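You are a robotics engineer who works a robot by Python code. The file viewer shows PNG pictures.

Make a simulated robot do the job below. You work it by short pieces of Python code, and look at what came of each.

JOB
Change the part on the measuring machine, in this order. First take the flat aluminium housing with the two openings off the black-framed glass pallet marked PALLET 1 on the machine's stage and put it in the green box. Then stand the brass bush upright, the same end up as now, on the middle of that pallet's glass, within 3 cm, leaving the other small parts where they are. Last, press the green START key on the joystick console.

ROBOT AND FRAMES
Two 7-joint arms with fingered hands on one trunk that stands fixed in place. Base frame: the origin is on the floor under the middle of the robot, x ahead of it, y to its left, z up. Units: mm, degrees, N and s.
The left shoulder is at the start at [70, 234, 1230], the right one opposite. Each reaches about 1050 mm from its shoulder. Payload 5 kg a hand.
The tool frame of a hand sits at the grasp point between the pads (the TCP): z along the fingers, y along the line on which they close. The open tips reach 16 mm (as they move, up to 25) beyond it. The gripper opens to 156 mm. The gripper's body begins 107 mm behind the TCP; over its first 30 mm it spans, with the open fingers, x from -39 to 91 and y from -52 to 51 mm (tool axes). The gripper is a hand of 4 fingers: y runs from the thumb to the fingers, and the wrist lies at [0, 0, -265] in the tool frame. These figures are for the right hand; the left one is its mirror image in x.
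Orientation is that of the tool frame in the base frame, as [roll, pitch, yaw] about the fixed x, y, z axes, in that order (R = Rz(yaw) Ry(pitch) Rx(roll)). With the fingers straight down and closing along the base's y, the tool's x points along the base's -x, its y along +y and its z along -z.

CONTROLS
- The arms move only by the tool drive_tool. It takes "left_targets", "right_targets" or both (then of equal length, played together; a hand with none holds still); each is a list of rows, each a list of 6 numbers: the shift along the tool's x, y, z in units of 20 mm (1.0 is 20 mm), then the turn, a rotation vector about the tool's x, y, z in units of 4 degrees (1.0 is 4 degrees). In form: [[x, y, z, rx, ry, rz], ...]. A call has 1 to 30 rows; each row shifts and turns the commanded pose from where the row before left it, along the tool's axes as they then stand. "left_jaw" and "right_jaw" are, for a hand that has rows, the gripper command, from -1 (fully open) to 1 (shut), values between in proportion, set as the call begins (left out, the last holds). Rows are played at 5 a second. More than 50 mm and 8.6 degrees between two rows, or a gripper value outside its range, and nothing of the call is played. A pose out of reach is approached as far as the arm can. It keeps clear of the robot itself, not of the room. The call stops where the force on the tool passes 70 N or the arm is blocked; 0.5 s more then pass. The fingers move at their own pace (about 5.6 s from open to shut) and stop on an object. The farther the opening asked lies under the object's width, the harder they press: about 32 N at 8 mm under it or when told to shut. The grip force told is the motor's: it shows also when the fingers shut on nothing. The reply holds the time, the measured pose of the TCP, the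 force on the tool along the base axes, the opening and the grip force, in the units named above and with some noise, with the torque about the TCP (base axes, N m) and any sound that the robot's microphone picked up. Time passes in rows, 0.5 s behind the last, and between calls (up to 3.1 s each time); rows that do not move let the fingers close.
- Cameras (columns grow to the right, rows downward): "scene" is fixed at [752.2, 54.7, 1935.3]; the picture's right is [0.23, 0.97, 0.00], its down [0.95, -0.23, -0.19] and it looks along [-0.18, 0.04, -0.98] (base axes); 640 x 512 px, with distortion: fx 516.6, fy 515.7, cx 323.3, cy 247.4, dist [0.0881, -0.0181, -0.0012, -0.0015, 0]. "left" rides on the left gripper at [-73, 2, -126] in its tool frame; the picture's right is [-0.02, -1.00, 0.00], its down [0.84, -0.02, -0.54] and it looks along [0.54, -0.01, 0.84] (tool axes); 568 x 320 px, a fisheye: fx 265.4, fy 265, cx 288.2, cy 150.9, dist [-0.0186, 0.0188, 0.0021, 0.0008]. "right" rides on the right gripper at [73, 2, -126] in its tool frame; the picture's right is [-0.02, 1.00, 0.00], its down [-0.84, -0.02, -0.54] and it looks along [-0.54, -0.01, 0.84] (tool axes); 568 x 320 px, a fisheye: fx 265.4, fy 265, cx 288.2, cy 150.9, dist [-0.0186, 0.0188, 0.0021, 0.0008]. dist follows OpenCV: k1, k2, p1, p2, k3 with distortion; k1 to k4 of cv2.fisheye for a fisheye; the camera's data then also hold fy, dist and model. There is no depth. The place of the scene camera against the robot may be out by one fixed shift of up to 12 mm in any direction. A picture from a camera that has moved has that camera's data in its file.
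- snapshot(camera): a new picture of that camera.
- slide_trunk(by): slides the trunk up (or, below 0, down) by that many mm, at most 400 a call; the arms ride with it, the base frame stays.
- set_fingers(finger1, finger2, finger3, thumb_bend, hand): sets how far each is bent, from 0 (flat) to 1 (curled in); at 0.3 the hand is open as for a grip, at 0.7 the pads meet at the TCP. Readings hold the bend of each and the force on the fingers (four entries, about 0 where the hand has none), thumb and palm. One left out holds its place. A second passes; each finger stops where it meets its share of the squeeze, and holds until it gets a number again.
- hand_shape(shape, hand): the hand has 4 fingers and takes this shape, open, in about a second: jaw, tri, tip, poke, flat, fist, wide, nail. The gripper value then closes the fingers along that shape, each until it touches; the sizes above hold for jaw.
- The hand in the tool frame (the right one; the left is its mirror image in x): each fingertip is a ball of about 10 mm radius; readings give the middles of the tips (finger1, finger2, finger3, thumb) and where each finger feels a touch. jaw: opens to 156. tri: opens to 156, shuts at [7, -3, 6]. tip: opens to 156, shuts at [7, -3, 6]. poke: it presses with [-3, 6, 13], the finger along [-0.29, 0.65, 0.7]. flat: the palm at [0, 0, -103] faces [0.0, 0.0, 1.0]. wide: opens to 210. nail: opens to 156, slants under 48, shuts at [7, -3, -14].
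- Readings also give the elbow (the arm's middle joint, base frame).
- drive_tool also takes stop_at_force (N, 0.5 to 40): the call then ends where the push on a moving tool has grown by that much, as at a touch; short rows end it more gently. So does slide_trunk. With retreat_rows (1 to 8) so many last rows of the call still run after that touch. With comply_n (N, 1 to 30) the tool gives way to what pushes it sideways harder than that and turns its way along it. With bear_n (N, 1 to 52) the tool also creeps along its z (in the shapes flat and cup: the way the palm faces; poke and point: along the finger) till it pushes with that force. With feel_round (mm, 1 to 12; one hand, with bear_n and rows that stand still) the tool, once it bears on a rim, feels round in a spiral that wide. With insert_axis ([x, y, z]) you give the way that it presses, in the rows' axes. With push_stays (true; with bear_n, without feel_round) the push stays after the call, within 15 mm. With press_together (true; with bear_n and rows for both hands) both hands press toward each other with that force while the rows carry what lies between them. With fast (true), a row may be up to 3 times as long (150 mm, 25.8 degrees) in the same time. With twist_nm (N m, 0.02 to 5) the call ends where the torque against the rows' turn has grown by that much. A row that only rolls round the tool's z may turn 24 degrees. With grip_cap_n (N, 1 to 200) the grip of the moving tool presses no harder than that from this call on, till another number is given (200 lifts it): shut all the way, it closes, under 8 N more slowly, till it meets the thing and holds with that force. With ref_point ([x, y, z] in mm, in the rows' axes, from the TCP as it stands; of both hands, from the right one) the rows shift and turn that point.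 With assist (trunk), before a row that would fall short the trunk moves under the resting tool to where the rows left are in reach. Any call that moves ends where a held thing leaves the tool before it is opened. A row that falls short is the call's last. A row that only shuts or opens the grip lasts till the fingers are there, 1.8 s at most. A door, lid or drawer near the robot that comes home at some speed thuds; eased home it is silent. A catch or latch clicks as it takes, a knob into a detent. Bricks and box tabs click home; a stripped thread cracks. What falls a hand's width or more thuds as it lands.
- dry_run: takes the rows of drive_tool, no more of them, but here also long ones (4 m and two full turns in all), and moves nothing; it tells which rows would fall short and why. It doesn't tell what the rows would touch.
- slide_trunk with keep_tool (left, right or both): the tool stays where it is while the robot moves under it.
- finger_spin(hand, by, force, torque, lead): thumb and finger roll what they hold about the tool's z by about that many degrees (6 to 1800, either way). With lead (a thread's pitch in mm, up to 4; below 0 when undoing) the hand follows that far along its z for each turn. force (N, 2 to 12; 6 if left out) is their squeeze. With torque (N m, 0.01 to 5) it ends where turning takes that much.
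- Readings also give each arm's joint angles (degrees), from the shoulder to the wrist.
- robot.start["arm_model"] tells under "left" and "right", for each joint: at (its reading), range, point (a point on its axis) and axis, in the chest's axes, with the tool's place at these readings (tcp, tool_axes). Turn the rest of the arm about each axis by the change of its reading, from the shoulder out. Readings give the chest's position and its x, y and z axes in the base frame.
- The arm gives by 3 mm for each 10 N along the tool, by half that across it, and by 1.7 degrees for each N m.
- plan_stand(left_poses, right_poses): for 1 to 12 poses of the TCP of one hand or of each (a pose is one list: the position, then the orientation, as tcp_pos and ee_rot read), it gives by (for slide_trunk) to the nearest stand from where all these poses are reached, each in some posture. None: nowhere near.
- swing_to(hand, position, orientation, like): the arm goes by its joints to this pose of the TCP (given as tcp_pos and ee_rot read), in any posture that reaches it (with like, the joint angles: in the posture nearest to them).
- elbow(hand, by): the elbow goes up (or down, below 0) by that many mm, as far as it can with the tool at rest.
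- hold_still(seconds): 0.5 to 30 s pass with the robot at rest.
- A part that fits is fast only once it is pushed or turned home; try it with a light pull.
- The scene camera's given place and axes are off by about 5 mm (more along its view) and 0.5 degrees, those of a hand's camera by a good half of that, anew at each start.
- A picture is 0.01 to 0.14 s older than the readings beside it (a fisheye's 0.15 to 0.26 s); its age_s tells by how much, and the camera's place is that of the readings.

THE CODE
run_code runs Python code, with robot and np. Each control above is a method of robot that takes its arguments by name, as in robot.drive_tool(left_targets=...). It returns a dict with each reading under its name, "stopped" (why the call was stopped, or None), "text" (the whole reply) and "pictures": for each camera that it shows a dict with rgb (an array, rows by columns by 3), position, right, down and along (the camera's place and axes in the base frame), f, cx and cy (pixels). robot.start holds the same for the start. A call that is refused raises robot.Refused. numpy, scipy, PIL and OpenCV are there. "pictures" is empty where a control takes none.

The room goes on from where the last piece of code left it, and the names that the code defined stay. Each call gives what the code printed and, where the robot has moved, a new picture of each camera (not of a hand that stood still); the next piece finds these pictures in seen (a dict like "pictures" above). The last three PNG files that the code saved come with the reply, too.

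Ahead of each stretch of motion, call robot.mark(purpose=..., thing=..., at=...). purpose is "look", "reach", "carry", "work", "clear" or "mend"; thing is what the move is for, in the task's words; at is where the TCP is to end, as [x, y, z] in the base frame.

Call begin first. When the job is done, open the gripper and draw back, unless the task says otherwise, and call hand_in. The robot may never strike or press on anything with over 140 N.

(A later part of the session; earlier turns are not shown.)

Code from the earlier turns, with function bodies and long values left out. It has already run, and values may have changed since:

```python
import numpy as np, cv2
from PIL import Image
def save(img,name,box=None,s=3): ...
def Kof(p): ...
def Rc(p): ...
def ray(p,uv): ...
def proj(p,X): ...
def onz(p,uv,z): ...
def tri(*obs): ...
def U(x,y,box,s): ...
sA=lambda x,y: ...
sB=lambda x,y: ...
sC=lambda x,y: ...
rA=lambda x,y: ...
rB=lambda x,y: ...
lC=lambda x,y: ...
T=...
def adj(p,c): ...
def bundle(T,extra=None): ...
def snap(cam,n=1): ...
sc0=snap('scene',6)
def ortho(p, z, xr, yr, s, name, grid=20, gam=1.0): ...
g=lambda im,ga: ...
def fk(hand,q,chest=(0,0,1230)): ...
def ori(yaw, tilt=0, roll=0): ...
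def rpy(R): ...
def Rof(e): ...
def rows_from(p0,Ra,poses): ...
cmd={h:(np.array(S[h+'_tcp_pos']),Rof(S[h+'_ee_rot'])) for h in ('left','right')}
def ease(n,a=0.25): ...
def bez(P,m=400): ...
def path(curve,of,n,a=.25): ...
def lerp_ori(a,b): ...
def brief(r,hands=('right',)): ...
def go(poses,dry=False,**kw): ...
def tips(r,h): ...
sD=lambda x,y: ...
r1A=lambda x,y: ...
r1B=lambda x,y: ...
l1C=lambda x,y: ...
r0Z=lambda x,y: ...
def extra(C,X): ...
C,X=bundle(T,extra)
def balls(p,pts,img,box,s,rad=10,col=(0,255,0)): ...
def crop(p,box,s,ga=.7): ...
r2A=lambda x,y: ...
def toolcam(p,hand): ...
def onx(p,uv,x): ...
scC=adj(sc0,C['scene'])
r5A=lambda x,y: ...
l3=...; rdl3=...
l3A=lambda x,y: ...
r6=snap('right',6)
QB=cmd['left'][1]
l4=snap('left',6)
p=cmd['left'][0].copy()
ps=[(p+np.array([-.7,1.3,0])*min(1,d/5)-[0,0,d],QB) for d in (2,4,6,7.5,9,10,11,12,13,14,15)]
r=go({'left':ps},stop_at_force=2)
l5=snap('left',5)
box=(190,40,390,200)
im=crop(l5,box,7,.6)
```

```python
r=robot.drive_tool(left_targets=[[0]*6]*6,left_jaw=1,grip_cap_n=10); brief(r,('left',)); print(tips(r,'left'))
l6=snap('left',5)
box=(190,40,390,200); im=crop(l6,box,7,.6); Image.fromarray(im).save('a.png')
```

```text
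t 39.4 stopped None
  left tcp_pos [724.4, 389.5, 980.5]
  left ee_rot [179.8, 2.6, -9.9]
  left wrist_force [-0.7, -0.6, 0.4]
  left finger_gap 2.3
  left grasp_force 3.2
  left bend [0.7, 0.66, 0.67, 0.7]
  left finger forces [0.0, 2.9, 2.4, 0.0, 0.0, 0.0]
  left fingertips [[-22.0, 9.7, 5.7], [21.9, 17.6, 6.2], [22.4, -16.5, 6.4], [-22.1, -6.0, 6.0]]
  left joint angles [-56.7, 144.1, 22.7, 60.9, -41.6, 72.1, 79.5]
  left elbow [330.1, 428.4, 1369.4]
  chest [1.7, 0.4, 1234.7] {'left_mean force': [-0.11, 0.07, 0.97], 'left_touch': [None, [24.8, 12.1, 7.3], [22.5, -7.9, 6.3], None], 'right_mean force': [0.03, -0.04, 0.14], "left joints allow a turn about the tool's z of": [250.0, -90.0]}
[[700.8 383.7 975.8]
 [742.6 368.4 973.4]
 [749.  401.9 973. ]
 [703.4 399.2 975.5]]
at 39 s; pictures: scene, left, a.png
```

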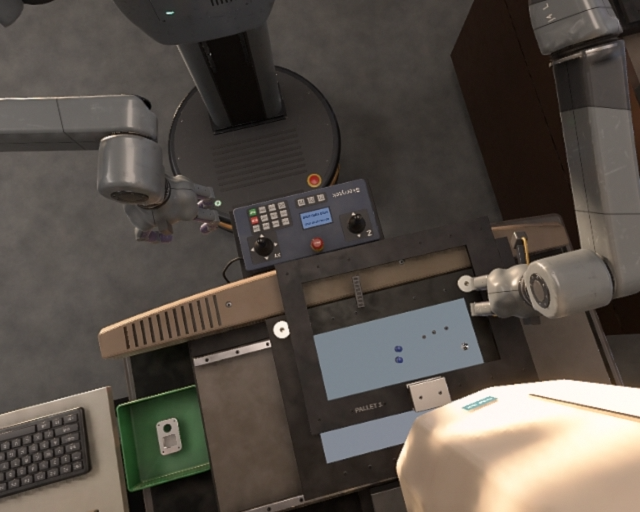

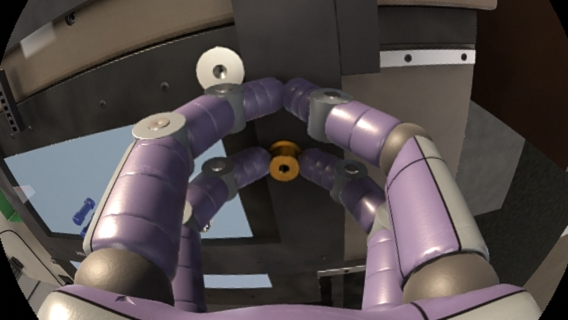

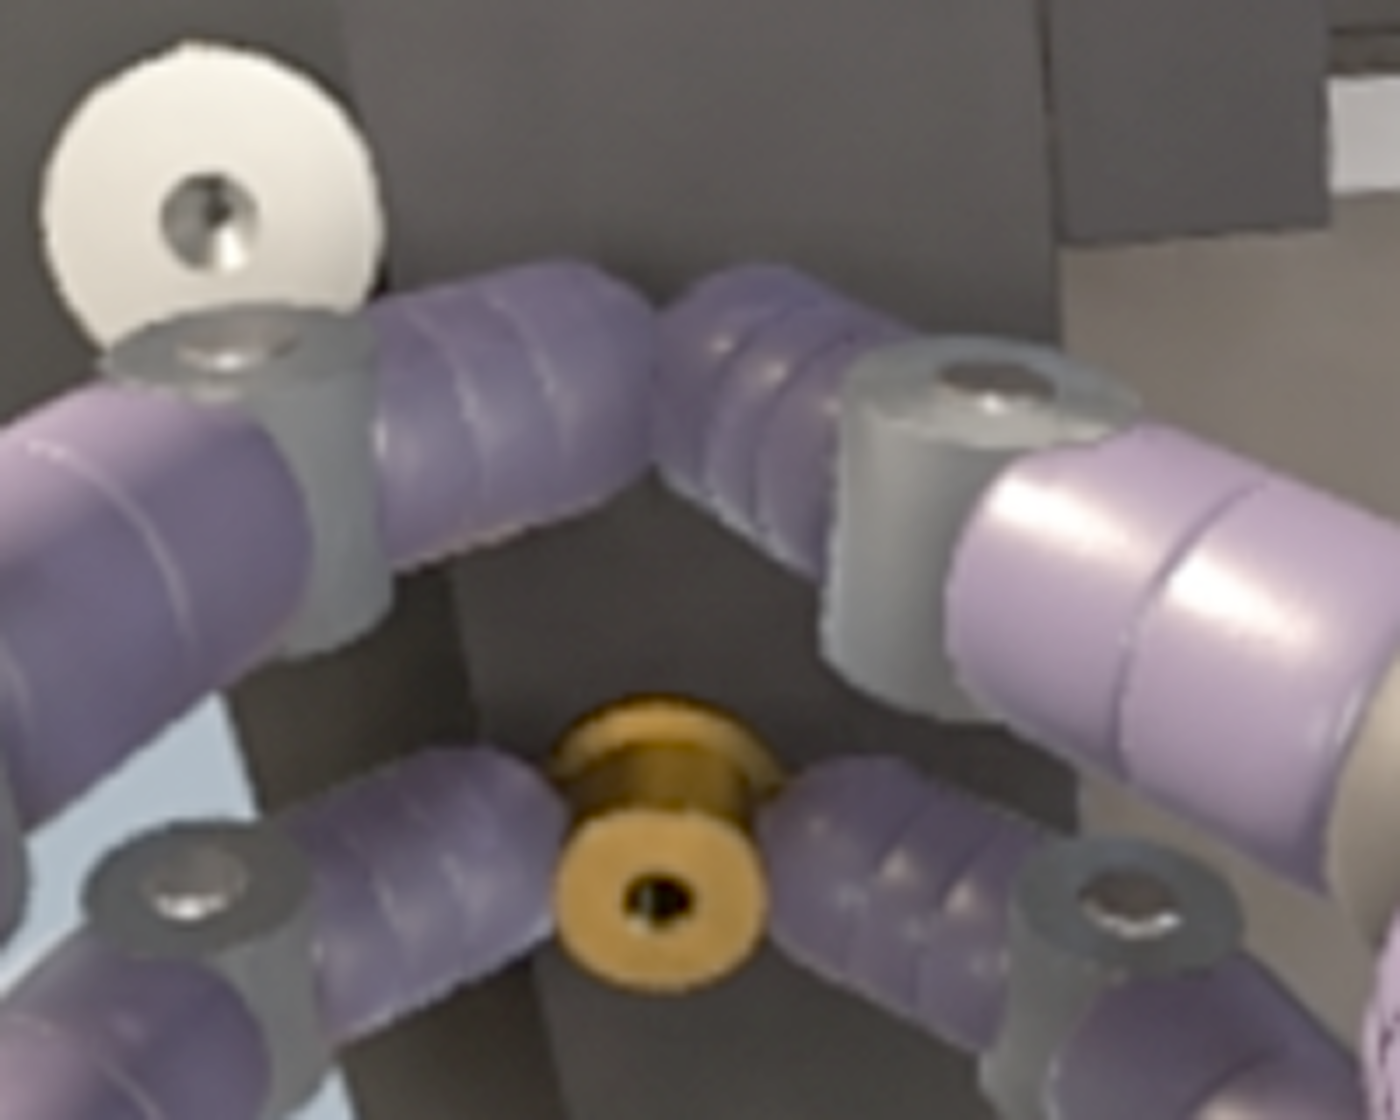

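```python
gc=[onz(scC,U(*xy,(260,200),4),959) for xy in [(167,332),(830,179),(963,636),(272,802)]]; mid=np.mean(gc,0); print(gc,mid)
robot.mark(purpose='carry',thing='brass bush',at=[float(mid[0]-21.5),float(mid[1]+4),981])
p=cmd['left'][0].copy(); QB=cmd['left'][1]; zgrasp=p[2]
r=go({'left':[(p+[0,0,d],QB) for d in (0,0,2,6,13,22,30,35)]},grip_cap_n=14); brief(r,('left',)); print(tips(r,'left'))
l7=snap('left',5)
box=(190,40,390,200); im=crop(l7,box,7,.6); Image.fromarray(im).save('a.png')
```

```text
[array([611.9,  45.3, 959. ]), array([616.3, 372.3, 959. ]), array([835.7, 367.1, 959. ]), array([831.6,  41.8, 959. ])] [723.9 206.6 959. ]
t 41.3 stopped None
  left tcp_pos [725.3, 389.8, 1015.5]
  left ee_rot [179.8, 2.6, -9.9]
  left wrist_force [-0.5, 0.1, -1.6]
  left finger_gap 2.7
  left grasp_force 2.9
  left bend [0.7, 0.66, 0.67, 0.7]
  left finger forces [0.0, 2.2, 2.3, 0.1, 0.0, 0.0]
  left fingertips [[-22.0, 9.7, 5.7], [21.9, 17.6, 6.2], [22.4, -16.5, 6.4], [-22.1, -6.0, 6.0]]
  left joint angles [-55.5, 143.0, 26.4, 59.6, -44.6, 76.5, 80.3]
  left elbow [324.2, 431.1, 1374.5]
  chest [1.7, 0.8, 1234.4] {'left_touch': [None, [23.3, 10.3, 6.2], [22.2, -8.2, 6.8], None], "left joints allow a turn about the tool's z of": [250.0, -90.0]}
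[[ 701.7  384.  1010.8]
 [ 743.5  368.7 1008.4]
 [ 749.9  402.2 1008. ]
 [ 704.3  399.5 1010.5]]
at 41 s; pictures: scene, left, a.png
```

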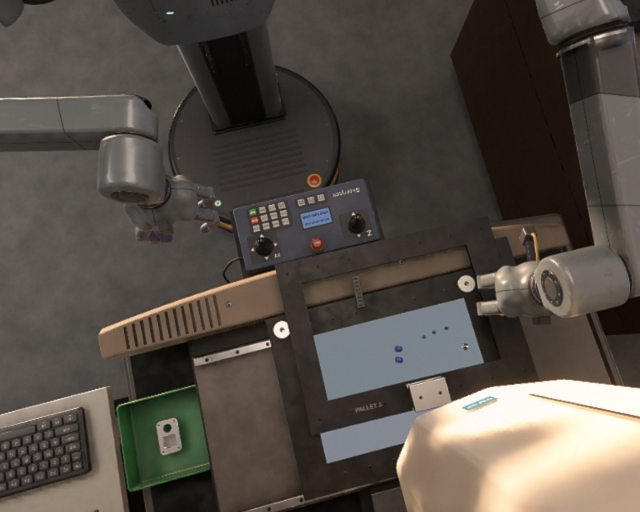

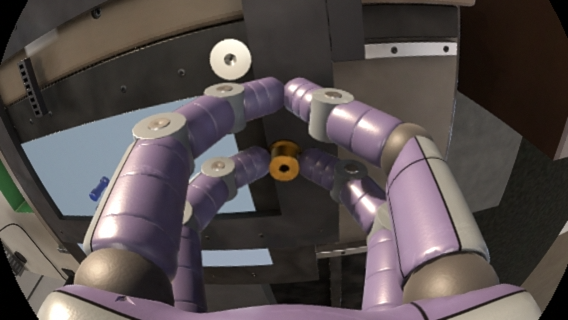

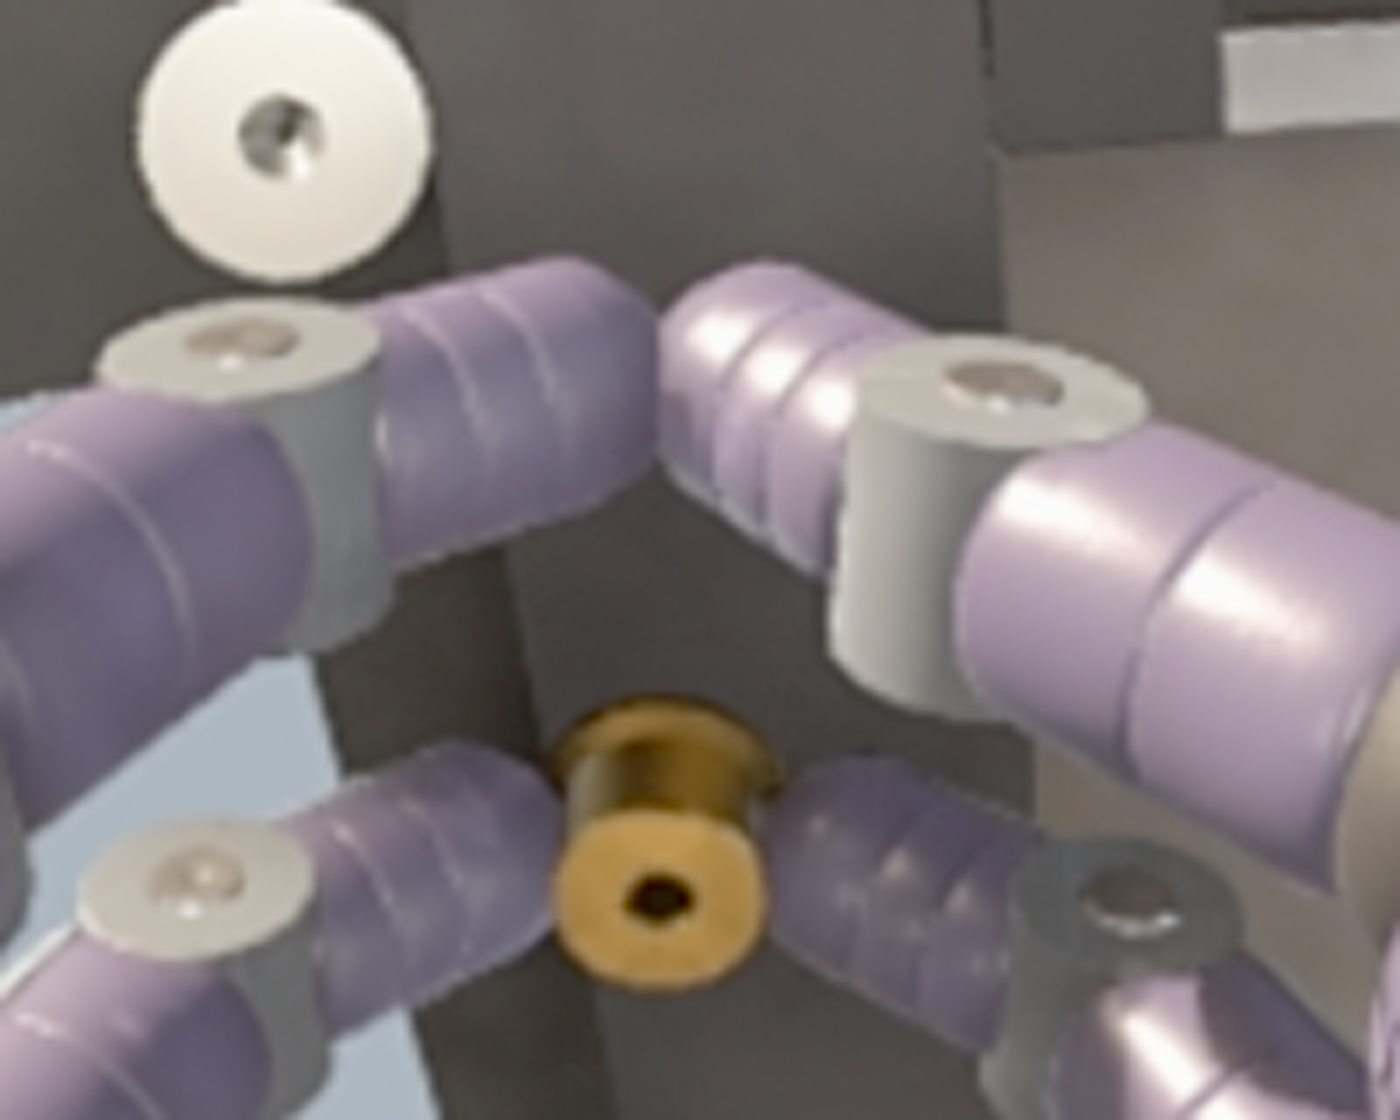

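```python
p=cmd['left'][0].copy(); e=np.array([p[0]-22.7,p[1]-179,zgrasp+9])
ps=path(bez([p,p+[-15,-30,18],e+[0,25,50],e+[0,0,35],e]),lambda s:QB,16,.35)
d=robot.dry_run(left_targets=rows_from(*cmd['left'],ps))['text']; print(d)
if d.startswith('every row'):
    r=go({'left':ps}); brief(r,('left',)); print(tips(r,'left'))
    l8=snap('left',5)
    box=(190,40,390,200); im=crop(l8,box,7,.6); Image.fromarray(im).save('a.png')
```

```text
every row is in reach
left fingertips at the last pose, as now bent (base frame): [[678.0, 204.0, 985.0], [719.0, 189.0, 983.0], [725.0, 222.0, 983.0], [680.0, 220.0, 985.0]]
t 44.8 stopped None
  left tcp_pos [701.3, 212.2, 989.8]
  left ee_rot [179.8, 2.6, -9.9]
  left wrist_force [1.0, 0.1, 0.2]
  left finger_gap 3.8
  left grasp_force 3.1
  left bend [0.7, 0.66, 0.67, 0.7]
  left finger forces [0.0, 2.3, 2.5, 0.0, 0.0, 0.0]
  left fingertips [[-22.0, 9.7, 5.7], [21.9, 17.6, 6.2], [22.4, -16.5, 6.4], [-21.5, -7.0, 5.8]]
  left joint angles [-62.1, 146.6, 45.1, 70.6, -56.7, 75.8, 102.9]
  left elbow [352.6, 406.7, 1357.3]
  chest [0.2, -0.1, 1236.1] {'left_touch': [None, [22.5, 10.3, 6.0], [21.5, -7.5, 6.1], None], "left joints allow a turn about the tool's z of": [270.0, -70.0]}
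[[677.7 206.4 985.1]
 [719.5 191.1 982.7]
 [725.9 224.6 982.3]
 [681.1 222.8 985. ]]
at 45 s; pictures: scene, left, a.png
```

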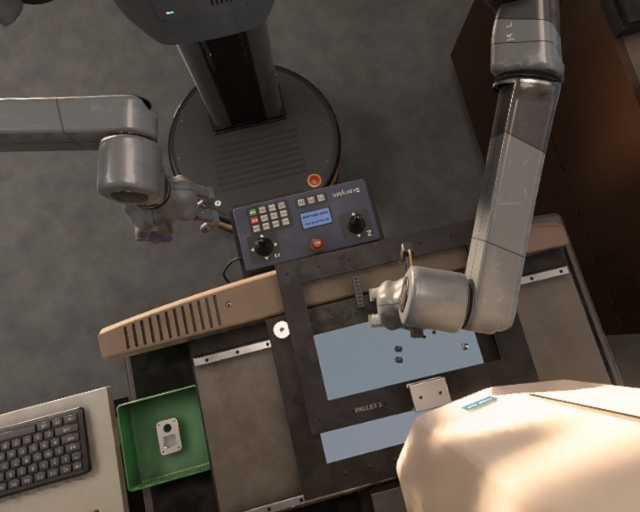

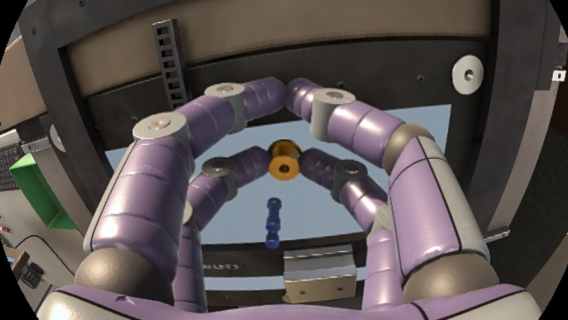

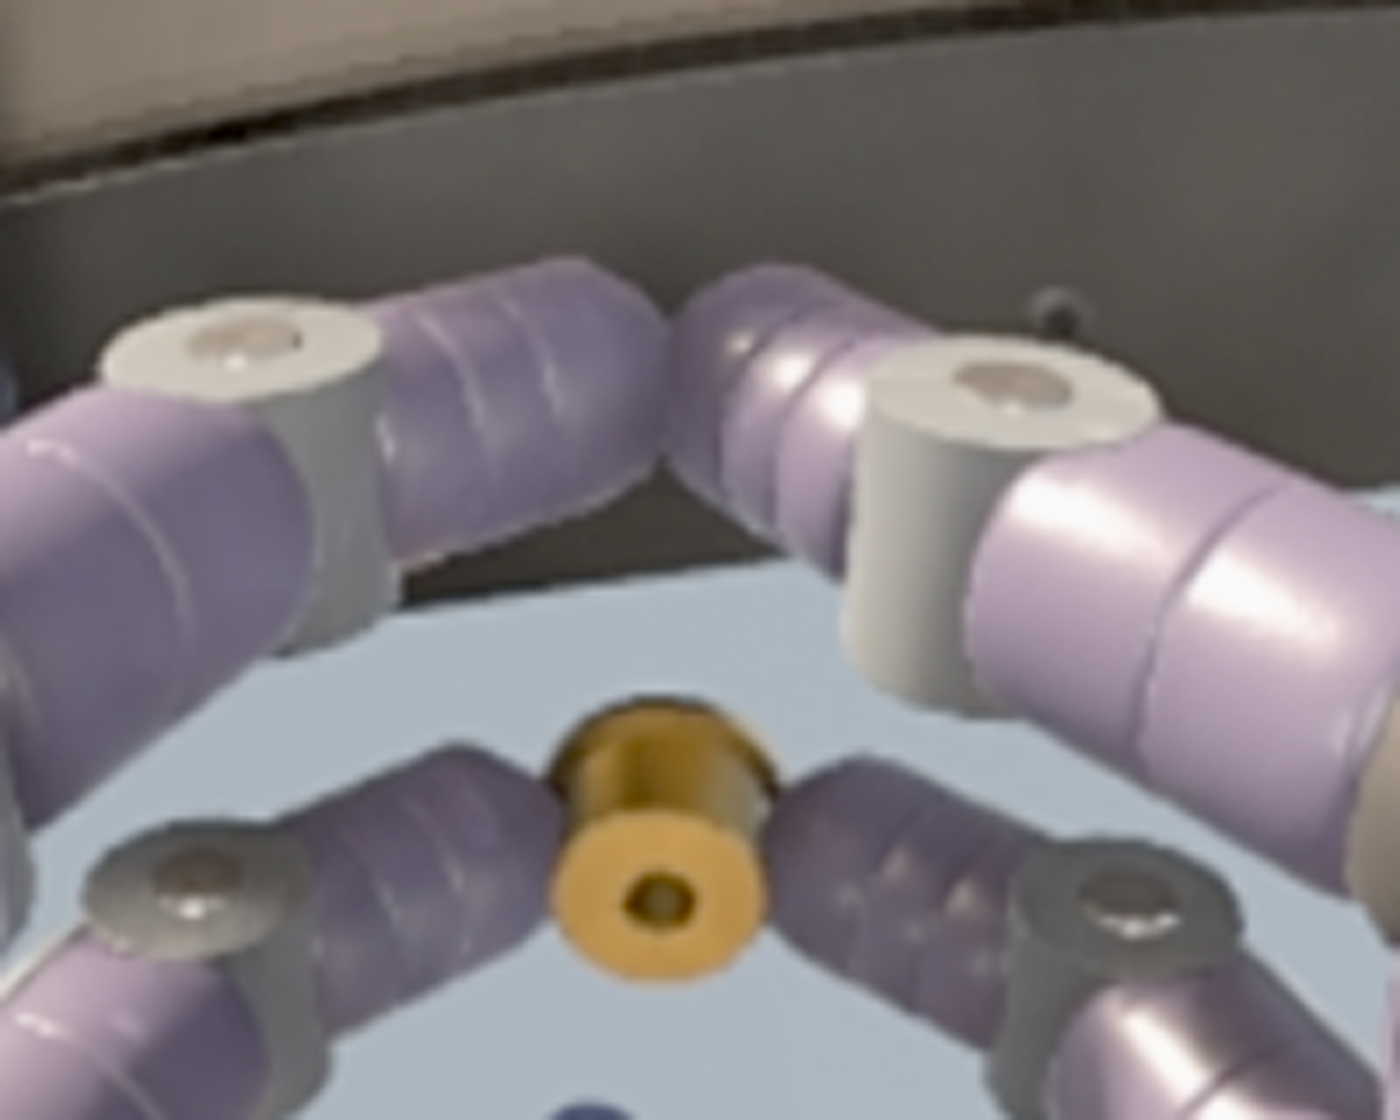

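```python
sc2=snap('scene',4)
Image.fromarray(np.vstack([crop(sc0,(380,320,640,440),5,.8),crop(sc2,(380,320,640,440),5,.8)])).save('a.png')
```

```text
at 45 s; pictures: a.png
```

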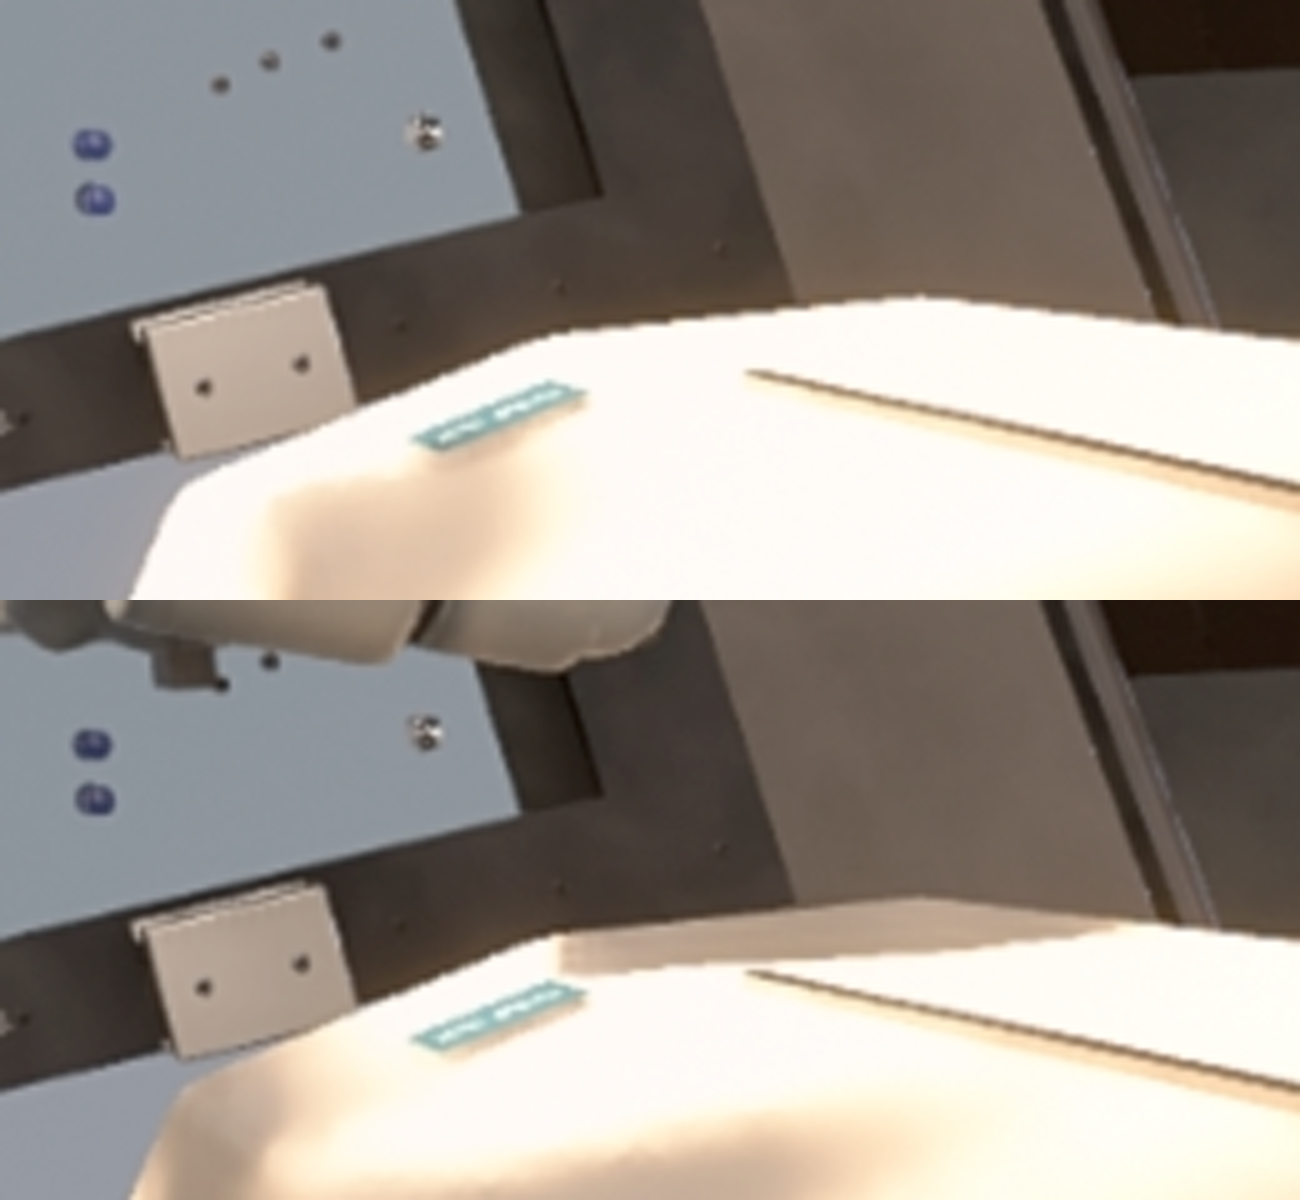

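```python
p=cmd['left'][0].copy()
r=go({'left':[(p-[0,0,d],QB) for d in (2,4,5.5,6.5,7.5,8.3,9,9.7,10.4,11)]},stop_at_force=1.8); brief(r,('left',)); print(tips(r,'left'))
l9=snap('left',5)
box=(190,40,390,200); im=crop(l9,box,7,.6); Image.fromarray(im).save('a.png')
```

```text
t 47.2 stopped stopped in row 9 (left hand): the force on the tool changed by as much as was asked; the commanded pose now lies on the row's line, as far along as the tool got
  left tcp_pos [702.5, 210.9, 979.8]
  left ee_rot [179.8, 2.6, -9.9]
  left wrist_force [-0.9, 0.1, 0.4]
  left finger_gap 3.0
  left grasp_force 2.9
  left bend [0.7, 0.66, 0.67, 0.7]
  left finger forces [0.0, 3.0, 2.6, 0.0, 0.1, 0.1]
  left fingertips [[-22.0, 9.7, 5.7], [21.9, 17.6, 6.2], [22.4, -16.5, 6.4], [-21.5, -5.8, 5.8]]
  left joint angles [-62.8, 146.9, 44.8, 70.5, -56.6, 74.9, 102.9]
  left elbow [354.3, 405.7, 1356.0]
  chest [0.2, 0.0, 1236.1] {'left_touch': [None, [23.7, 11.4, 8.0], [21.5, -9.1, 5.4], None], "left joints allow a turn about the tool's z of": [270.0, -70.0], 'stopped in row 9 (left hand)': "the force on the tool changed by as much as was asked; the commanded pose now lies on the row's line, as far along as the tool got"}
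[[678.9 205.1 975.1]
 [720.7 189.8 972.7]
 [727.1 223.3 972.3]
 [682.1 220.3 975. ]]
at 47 s; pictures: scene, left, a.png
```

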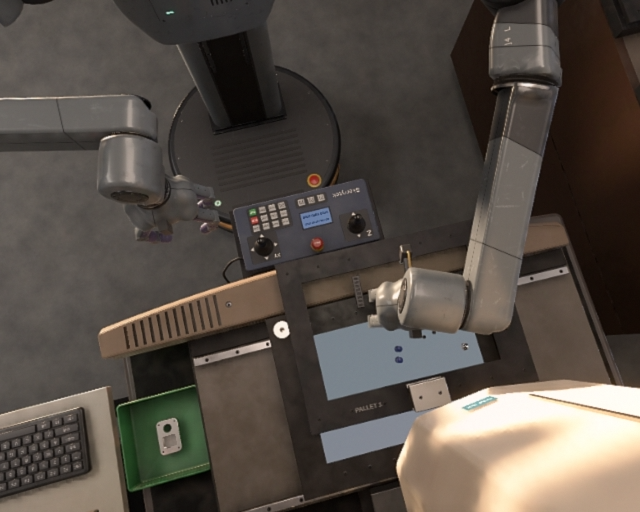

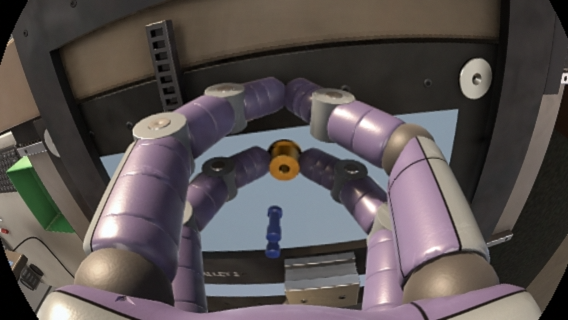

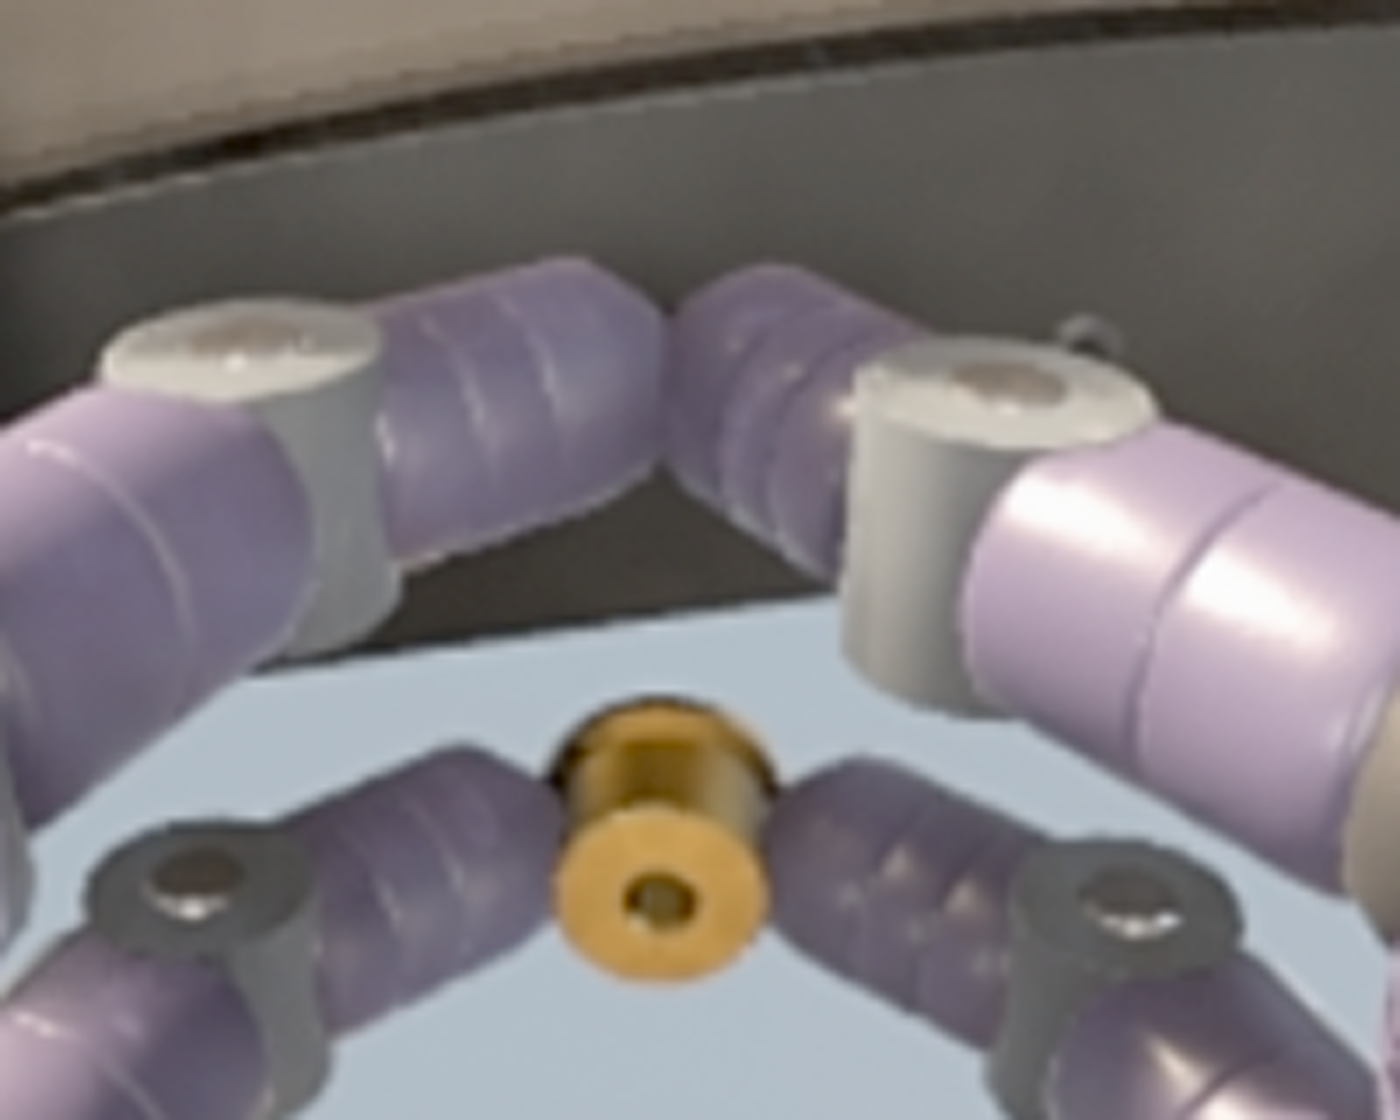

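```python
robot.mark(purpose='clear',thing='brass bush',at=[500,380,1130])
r=robot.drive_tool(left_targets=[[0]*6]*4,left_jaw=0.55); brief(r,('left',))
```

```text
t 48.8 stopped None
  left tcp_pos [702.7, 210.9, 980.3]
  left ee_rot [179.8, 2.6, -9.9]
  left wrist_force [-0.2, 0.1, 1.8]
  left finger_gap 35.0
  left grasp_force 0.1
  left bend [0.61, 0.61, 0.61, 0.61]
  left finger forces [0.0, 0.1, 1.8, 0.0, 0.0, 0.0]
  left fingertips [[-21.7, 26.7, 6.1], [22.4, 27.6, 6.5], [22.1, -26.7, 6.9], [-21.8, -26.9, 6.3]]
  left joint angles [-62.7, 146.9, 44.7, 70.6, -56.7, 74.9, 103.0]
  left elbow [352.5, 404.8, 1354.0]
  chest [0.2, 0.0, 1236.2] {'left_mean force': [0.17, 0.28, 0.82], 'left_touch': [None, None, [27.9, -26.4, 18.1], None], 'right_mean force': [0.03, 0.17, -0.27], "left joints allow a turn about the tool's z of": [270.0, -70.0]}
at 49 s; pictures: scene, left
```

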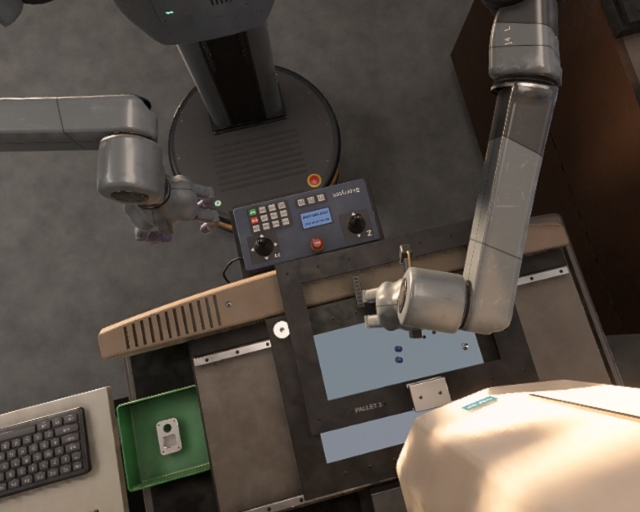

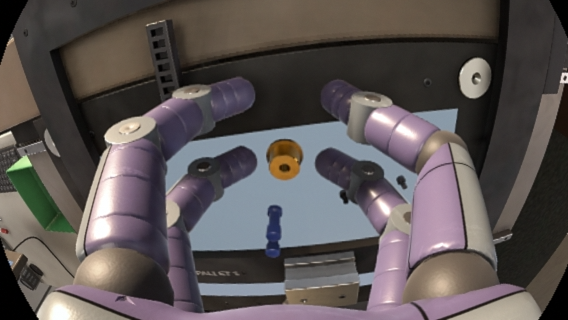

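```python
p=cmd['left'][0].copy()
c1=np.vstack([bez([p,p+[0,0,28]],30)[:-1],bez([p+[0,0,28],p+[0,0,100],(600,300,1110),(480,400,1120)])])
pl=path(c1,lambda s:QB,18,.3)
d=robot.dry_run(left_targets=rows_from(*cmd['left'],pl))['text']; print(d)
if d.startswith('every row'):
    robot.mark(purpose='clear',thing='brass bush',at=[480,400,1120])
    r=go({'left':pl},left_jaw=-1); brief(r,('left',))
    sc3=snap('scene',6)
    ortho(adj(sc3,C['scene']),960,(540,920),(-20,460),2.7,'a.png',gam=.7)
```

```text
every row is in reach
left fingertips at the last pose, as now bent (base frame): [[453.0, 378.0, 1117.0], [496.0, 370.0, 1115.0], [506.0, 423.0, 1114.0], [462.0, 431.0, 1117.0]]
t 52.7 stopped None
  left tcp_pos [478.1, 402.1, 1122.5]
  left ee_rot [179.7, 2.6, -9.9]
  left wrist_force [0.4, 0.0, -0.4]
  left finger_gap 155.6
  left grasp_force 0.0
  left bend [0.3, 0.3, 0.3, 0.3]
  left finger forces [0.0, 0.0, 0.0, 0.0, 0.0, 0.0]
  left fingertips [[-21.8, 86.4, 5.6], [22.1, 88.7, 5.8], [21.3, -88.6, 6.6], [-22.6, -88.7, 6.5]]
  left joint angles [-21.3, 97.6, 36.8, 105.8, -78.1, 105.1, 101.0]
  left elbow [117.7, 578.1, 1284.4]
  chest [0.1, 0.1, 1236.0] {"left joints allow a turn about the tool's z of": [270.0, -70.0]}
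at 53 s; pictures: scene, left, a.png
```

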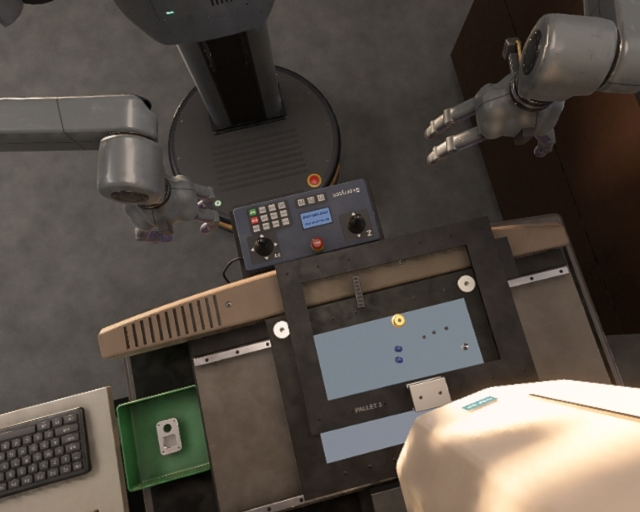

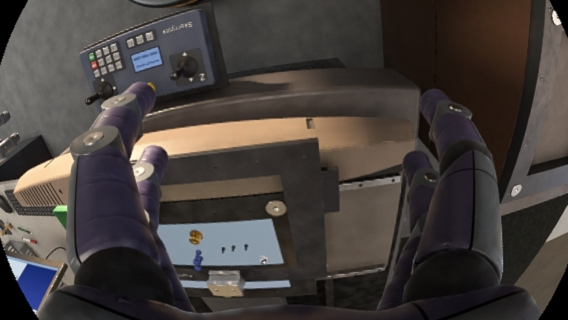

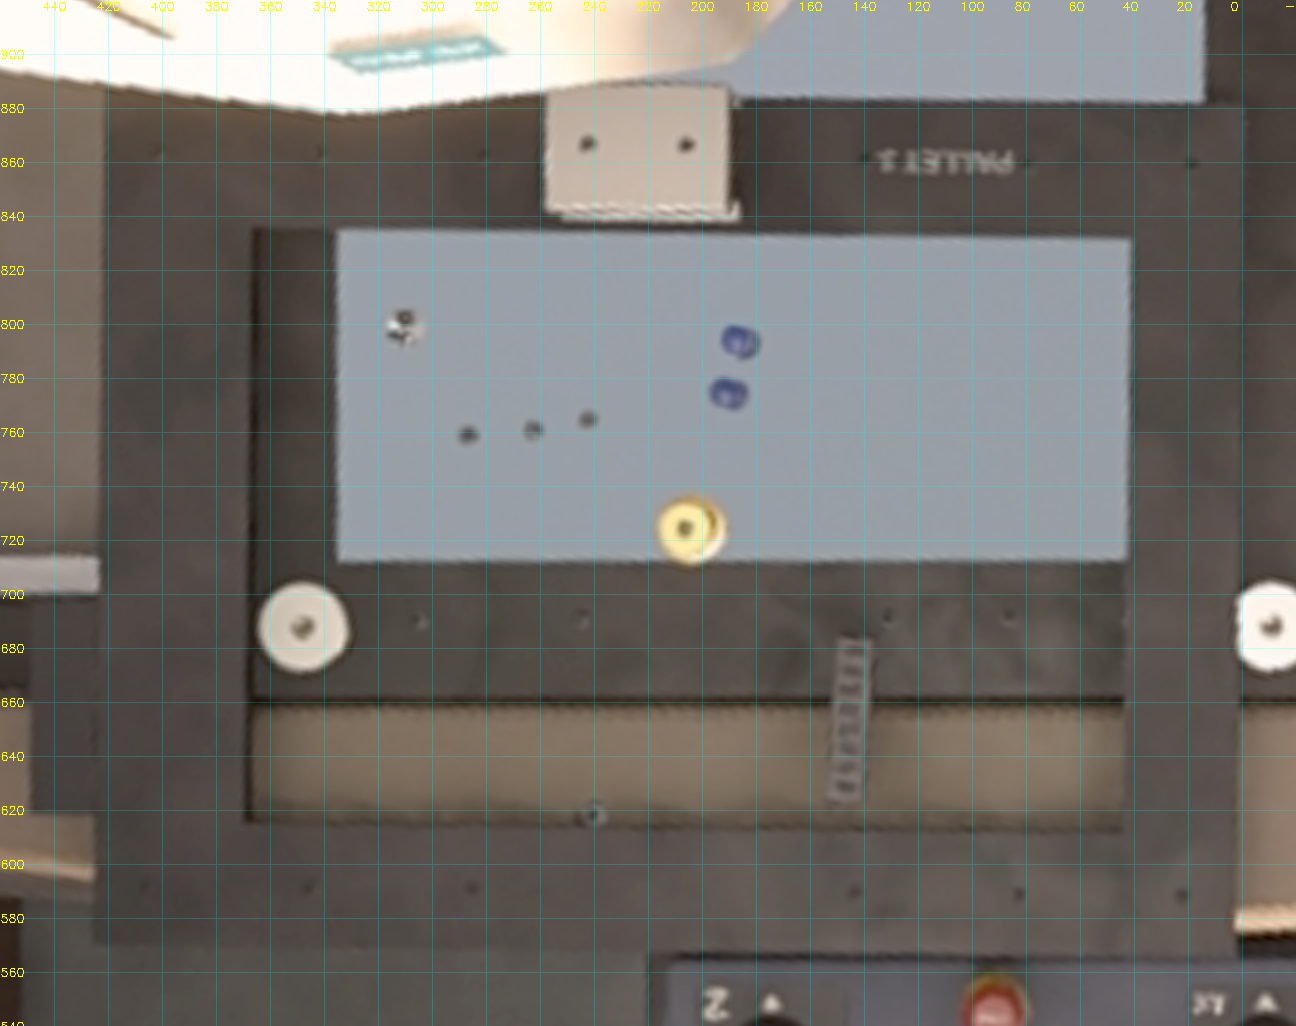

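```python
l10=snap('left',6)
r6A=lambda x,y:(r6,U(x,y,(320,0),7))
for k,xy in {'start':(365,97),'stop':(363,198),'key3':(357,295),'key far':(673,321),'key near':(690,130),'arrow2':(379,387)}.items():
    T[k]=T[k]+(r6A(*xy),); print(k,tri(*[(adj(p,C[p['name']]),u) for p,u in T[k]]),onz(r6,r6A(*xy)[1],760))
robot.mark(purpose='reach',thing='green START key',at=[391,-35,775])
r=robot.hand_shape(shape='poke',hand='right'); brief(r); print(tips(r,'right'))
r7=snap('right',4); save(g(r7['rgb'],.7),'a.png',None,2.6)
```

```text
start (array([394.1, -27.8, 759.5]), [1.0, 0.7, 0.7]) [393.2 -28.2 760. ]
stop (array([414.5, -27.6, 759.9]), [1.3, 0.7, 0.8]) [413.2 -27.7 760. ]
key3 (array([434.4, -27.5, 759.3]), [1.1, 0.5, 0.7]) [432.8 -27.8 760. ]
key far (array([434.6,  42. , 761.1]), [0.6, 0.6, 0.2]) [432.8  41.2 760. ]
key near (array([394. ,  42.2, 760. ]), [0.9, 0.6, 0.4]) [392.7  40.9 760. ]
arrow2 (array([454.1, -20.5, 755.6]), [0.6, 1.0, 0.5, 0.7]) [451.3 -22.  760. ]
t 54.3 stopped None
  right tcp_pos [449.0, -138.6, 986.9]
  right ee_rot [179.9, 0.3, 179.7]
  right wrist_force [-0.4, -0.2, 0.5]
  right finger_gap 0.0
  right grasp_force 0.1
  right bend [0.8, 0.8, 0.81, 0.3]
  right finger forces [0.0, 0.0, 0.0, 0.0, 0.0, 0.1]
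  right fingertips [[21.4, 12.1, -35.5], [-22.6, 12.0, -36.0], [-21.7, -11.4, -37.2], [2.3, 1.1, 6.3]]
  right joint angles [92.0, 62.7, -89.1, 140.5, 92.3, -90.8, -11.8]
  right elbow [262.2, -531.2, 1241.6]
  chest [0.2, 0.1, 1236.0] {}
[[ 427.5 -126.4 1022.3]
 [ 471.5 -126.8 1023. ]
 [ 470.4 -150.2 1024.2]
 [ 446.7 -137.5  980.6]]
at 54 s; pictures: scene, right, a.png
```

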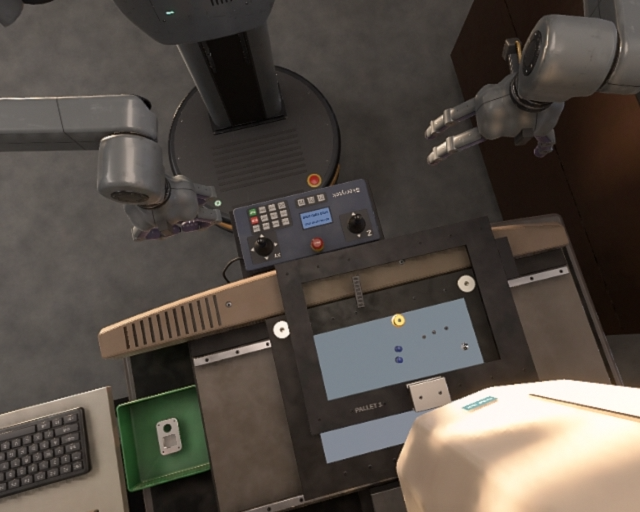

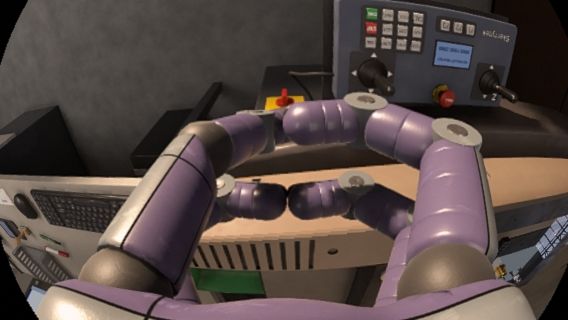

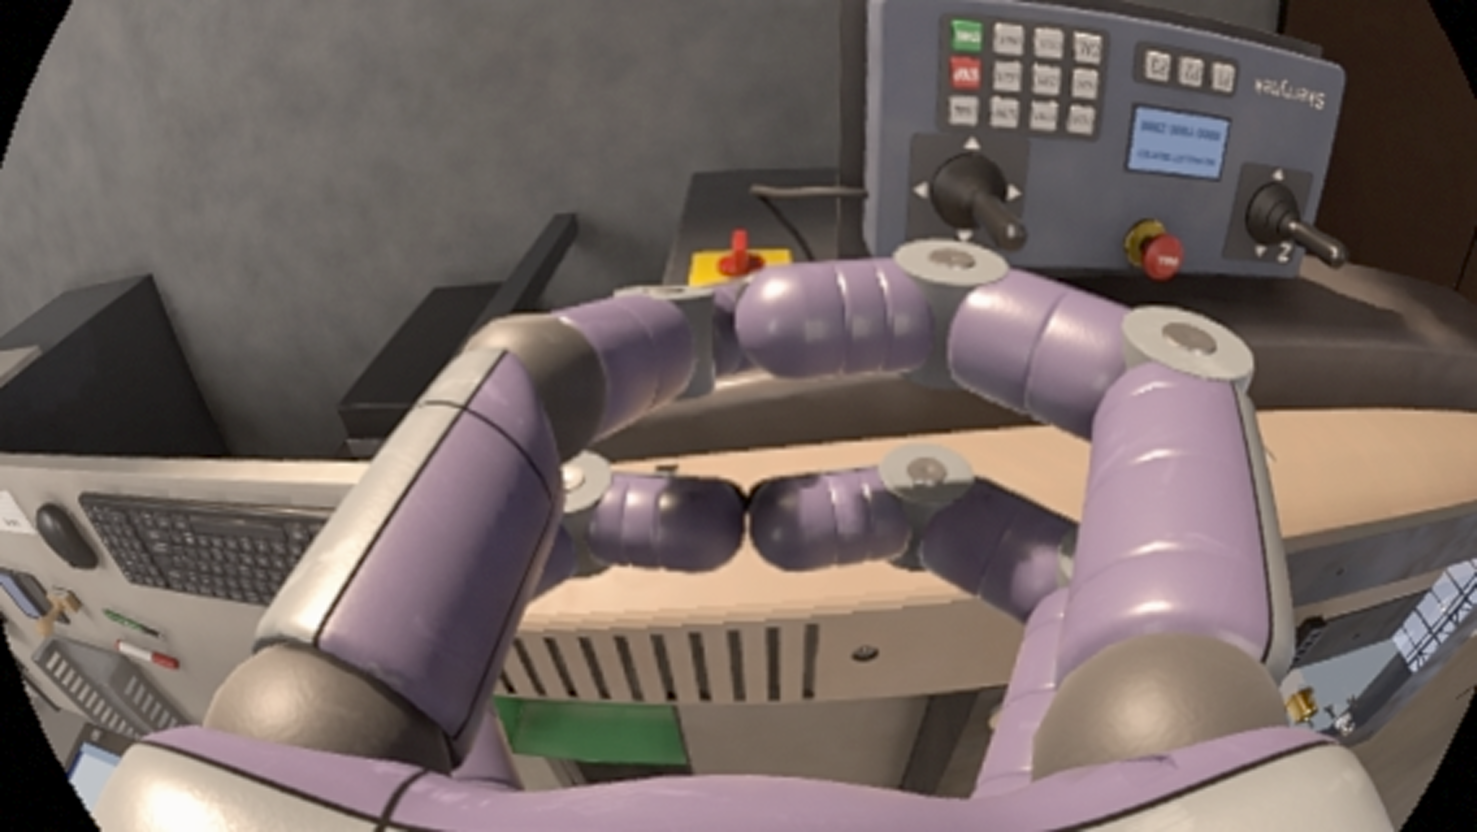

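```python
cmd['right']=(np.array([449.05,-138.65,986.7]),Rof([179.95,0.3,179.7]))
p=cmd['right'][0].copy(); QS=cmd['right'][1]
key=np.array([393.3,-28,760]); e=np.array([394.5,-29.8,812])
pr=path(bez([p,(420,-70,930),e+[0,0,70],e]),lambda s:QS,13,.35)
d=robot.dry_run(right_targets=rows_from(*cmd['right'],pr+[(e-[0,0,42],QS)]))['text']; print(d)
if d.startswith('every row'):
    robot.mark(purpose='reach',thing='green START key',at=[394.5,-29.8,780])
    r=go({'right':pr}); brief(r); print(tips(r,'right'))
    r8=snap('right',6); rd8=r
    box=(220,0,460,150); im=crop(r8,box,6,.7); balls(r8,tips(r,'right')[3:],im,box,6,col=(255,0,0)); Image.fromarray(im).save('a.png')
```

```text
every row is in reach
right fingertips at the last pose, as now bent (base frame): [[373.0, -18.0, 805.0], [417.0, -18.0, 807.0], [417.0, -41.0, 807.0], [393.0, -29.0, 764.0]]
t 57.4 stopped None
  right tcp_pos [395.5, -29.2, 812.6]
  right ee_rot [180.0, 0.3, 179.7]
  right wrist_force [-1.0, 0.0, -0.4]
  right finger_gap 0.0
  right grasp_force 0.1
  right bend [0.8, 0.8, 0.8, 0.31]
  right finger forces [0.0, 0.1, 0.1, 0.0, 0.1, 0.0]
  right fingertips [[22.0, 13.1, -38.8], [-21.5, 14.1, -40.0], [-22.0, -12.9, -39.3], [0.0, -0.3, 5.7]]
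  right joint angles [77.4, 43.3, -106.3, 135.7, 65.0, -79.8, 6.4]
  right elbow [336.5, -448.5, 1163.8]
  chest [0.3, 0.2, 1236.4] {"right joints allow a turn about the tool's z of": [170.0, -180.0]}
[[373.4 -16.  851.3]
 [416.9 -15.2 852.7]
 [417.2 -42.2 852. ]
 [395.5 -29.5 806.9]]
at 57 s; pictures: scene, right, a.png
```

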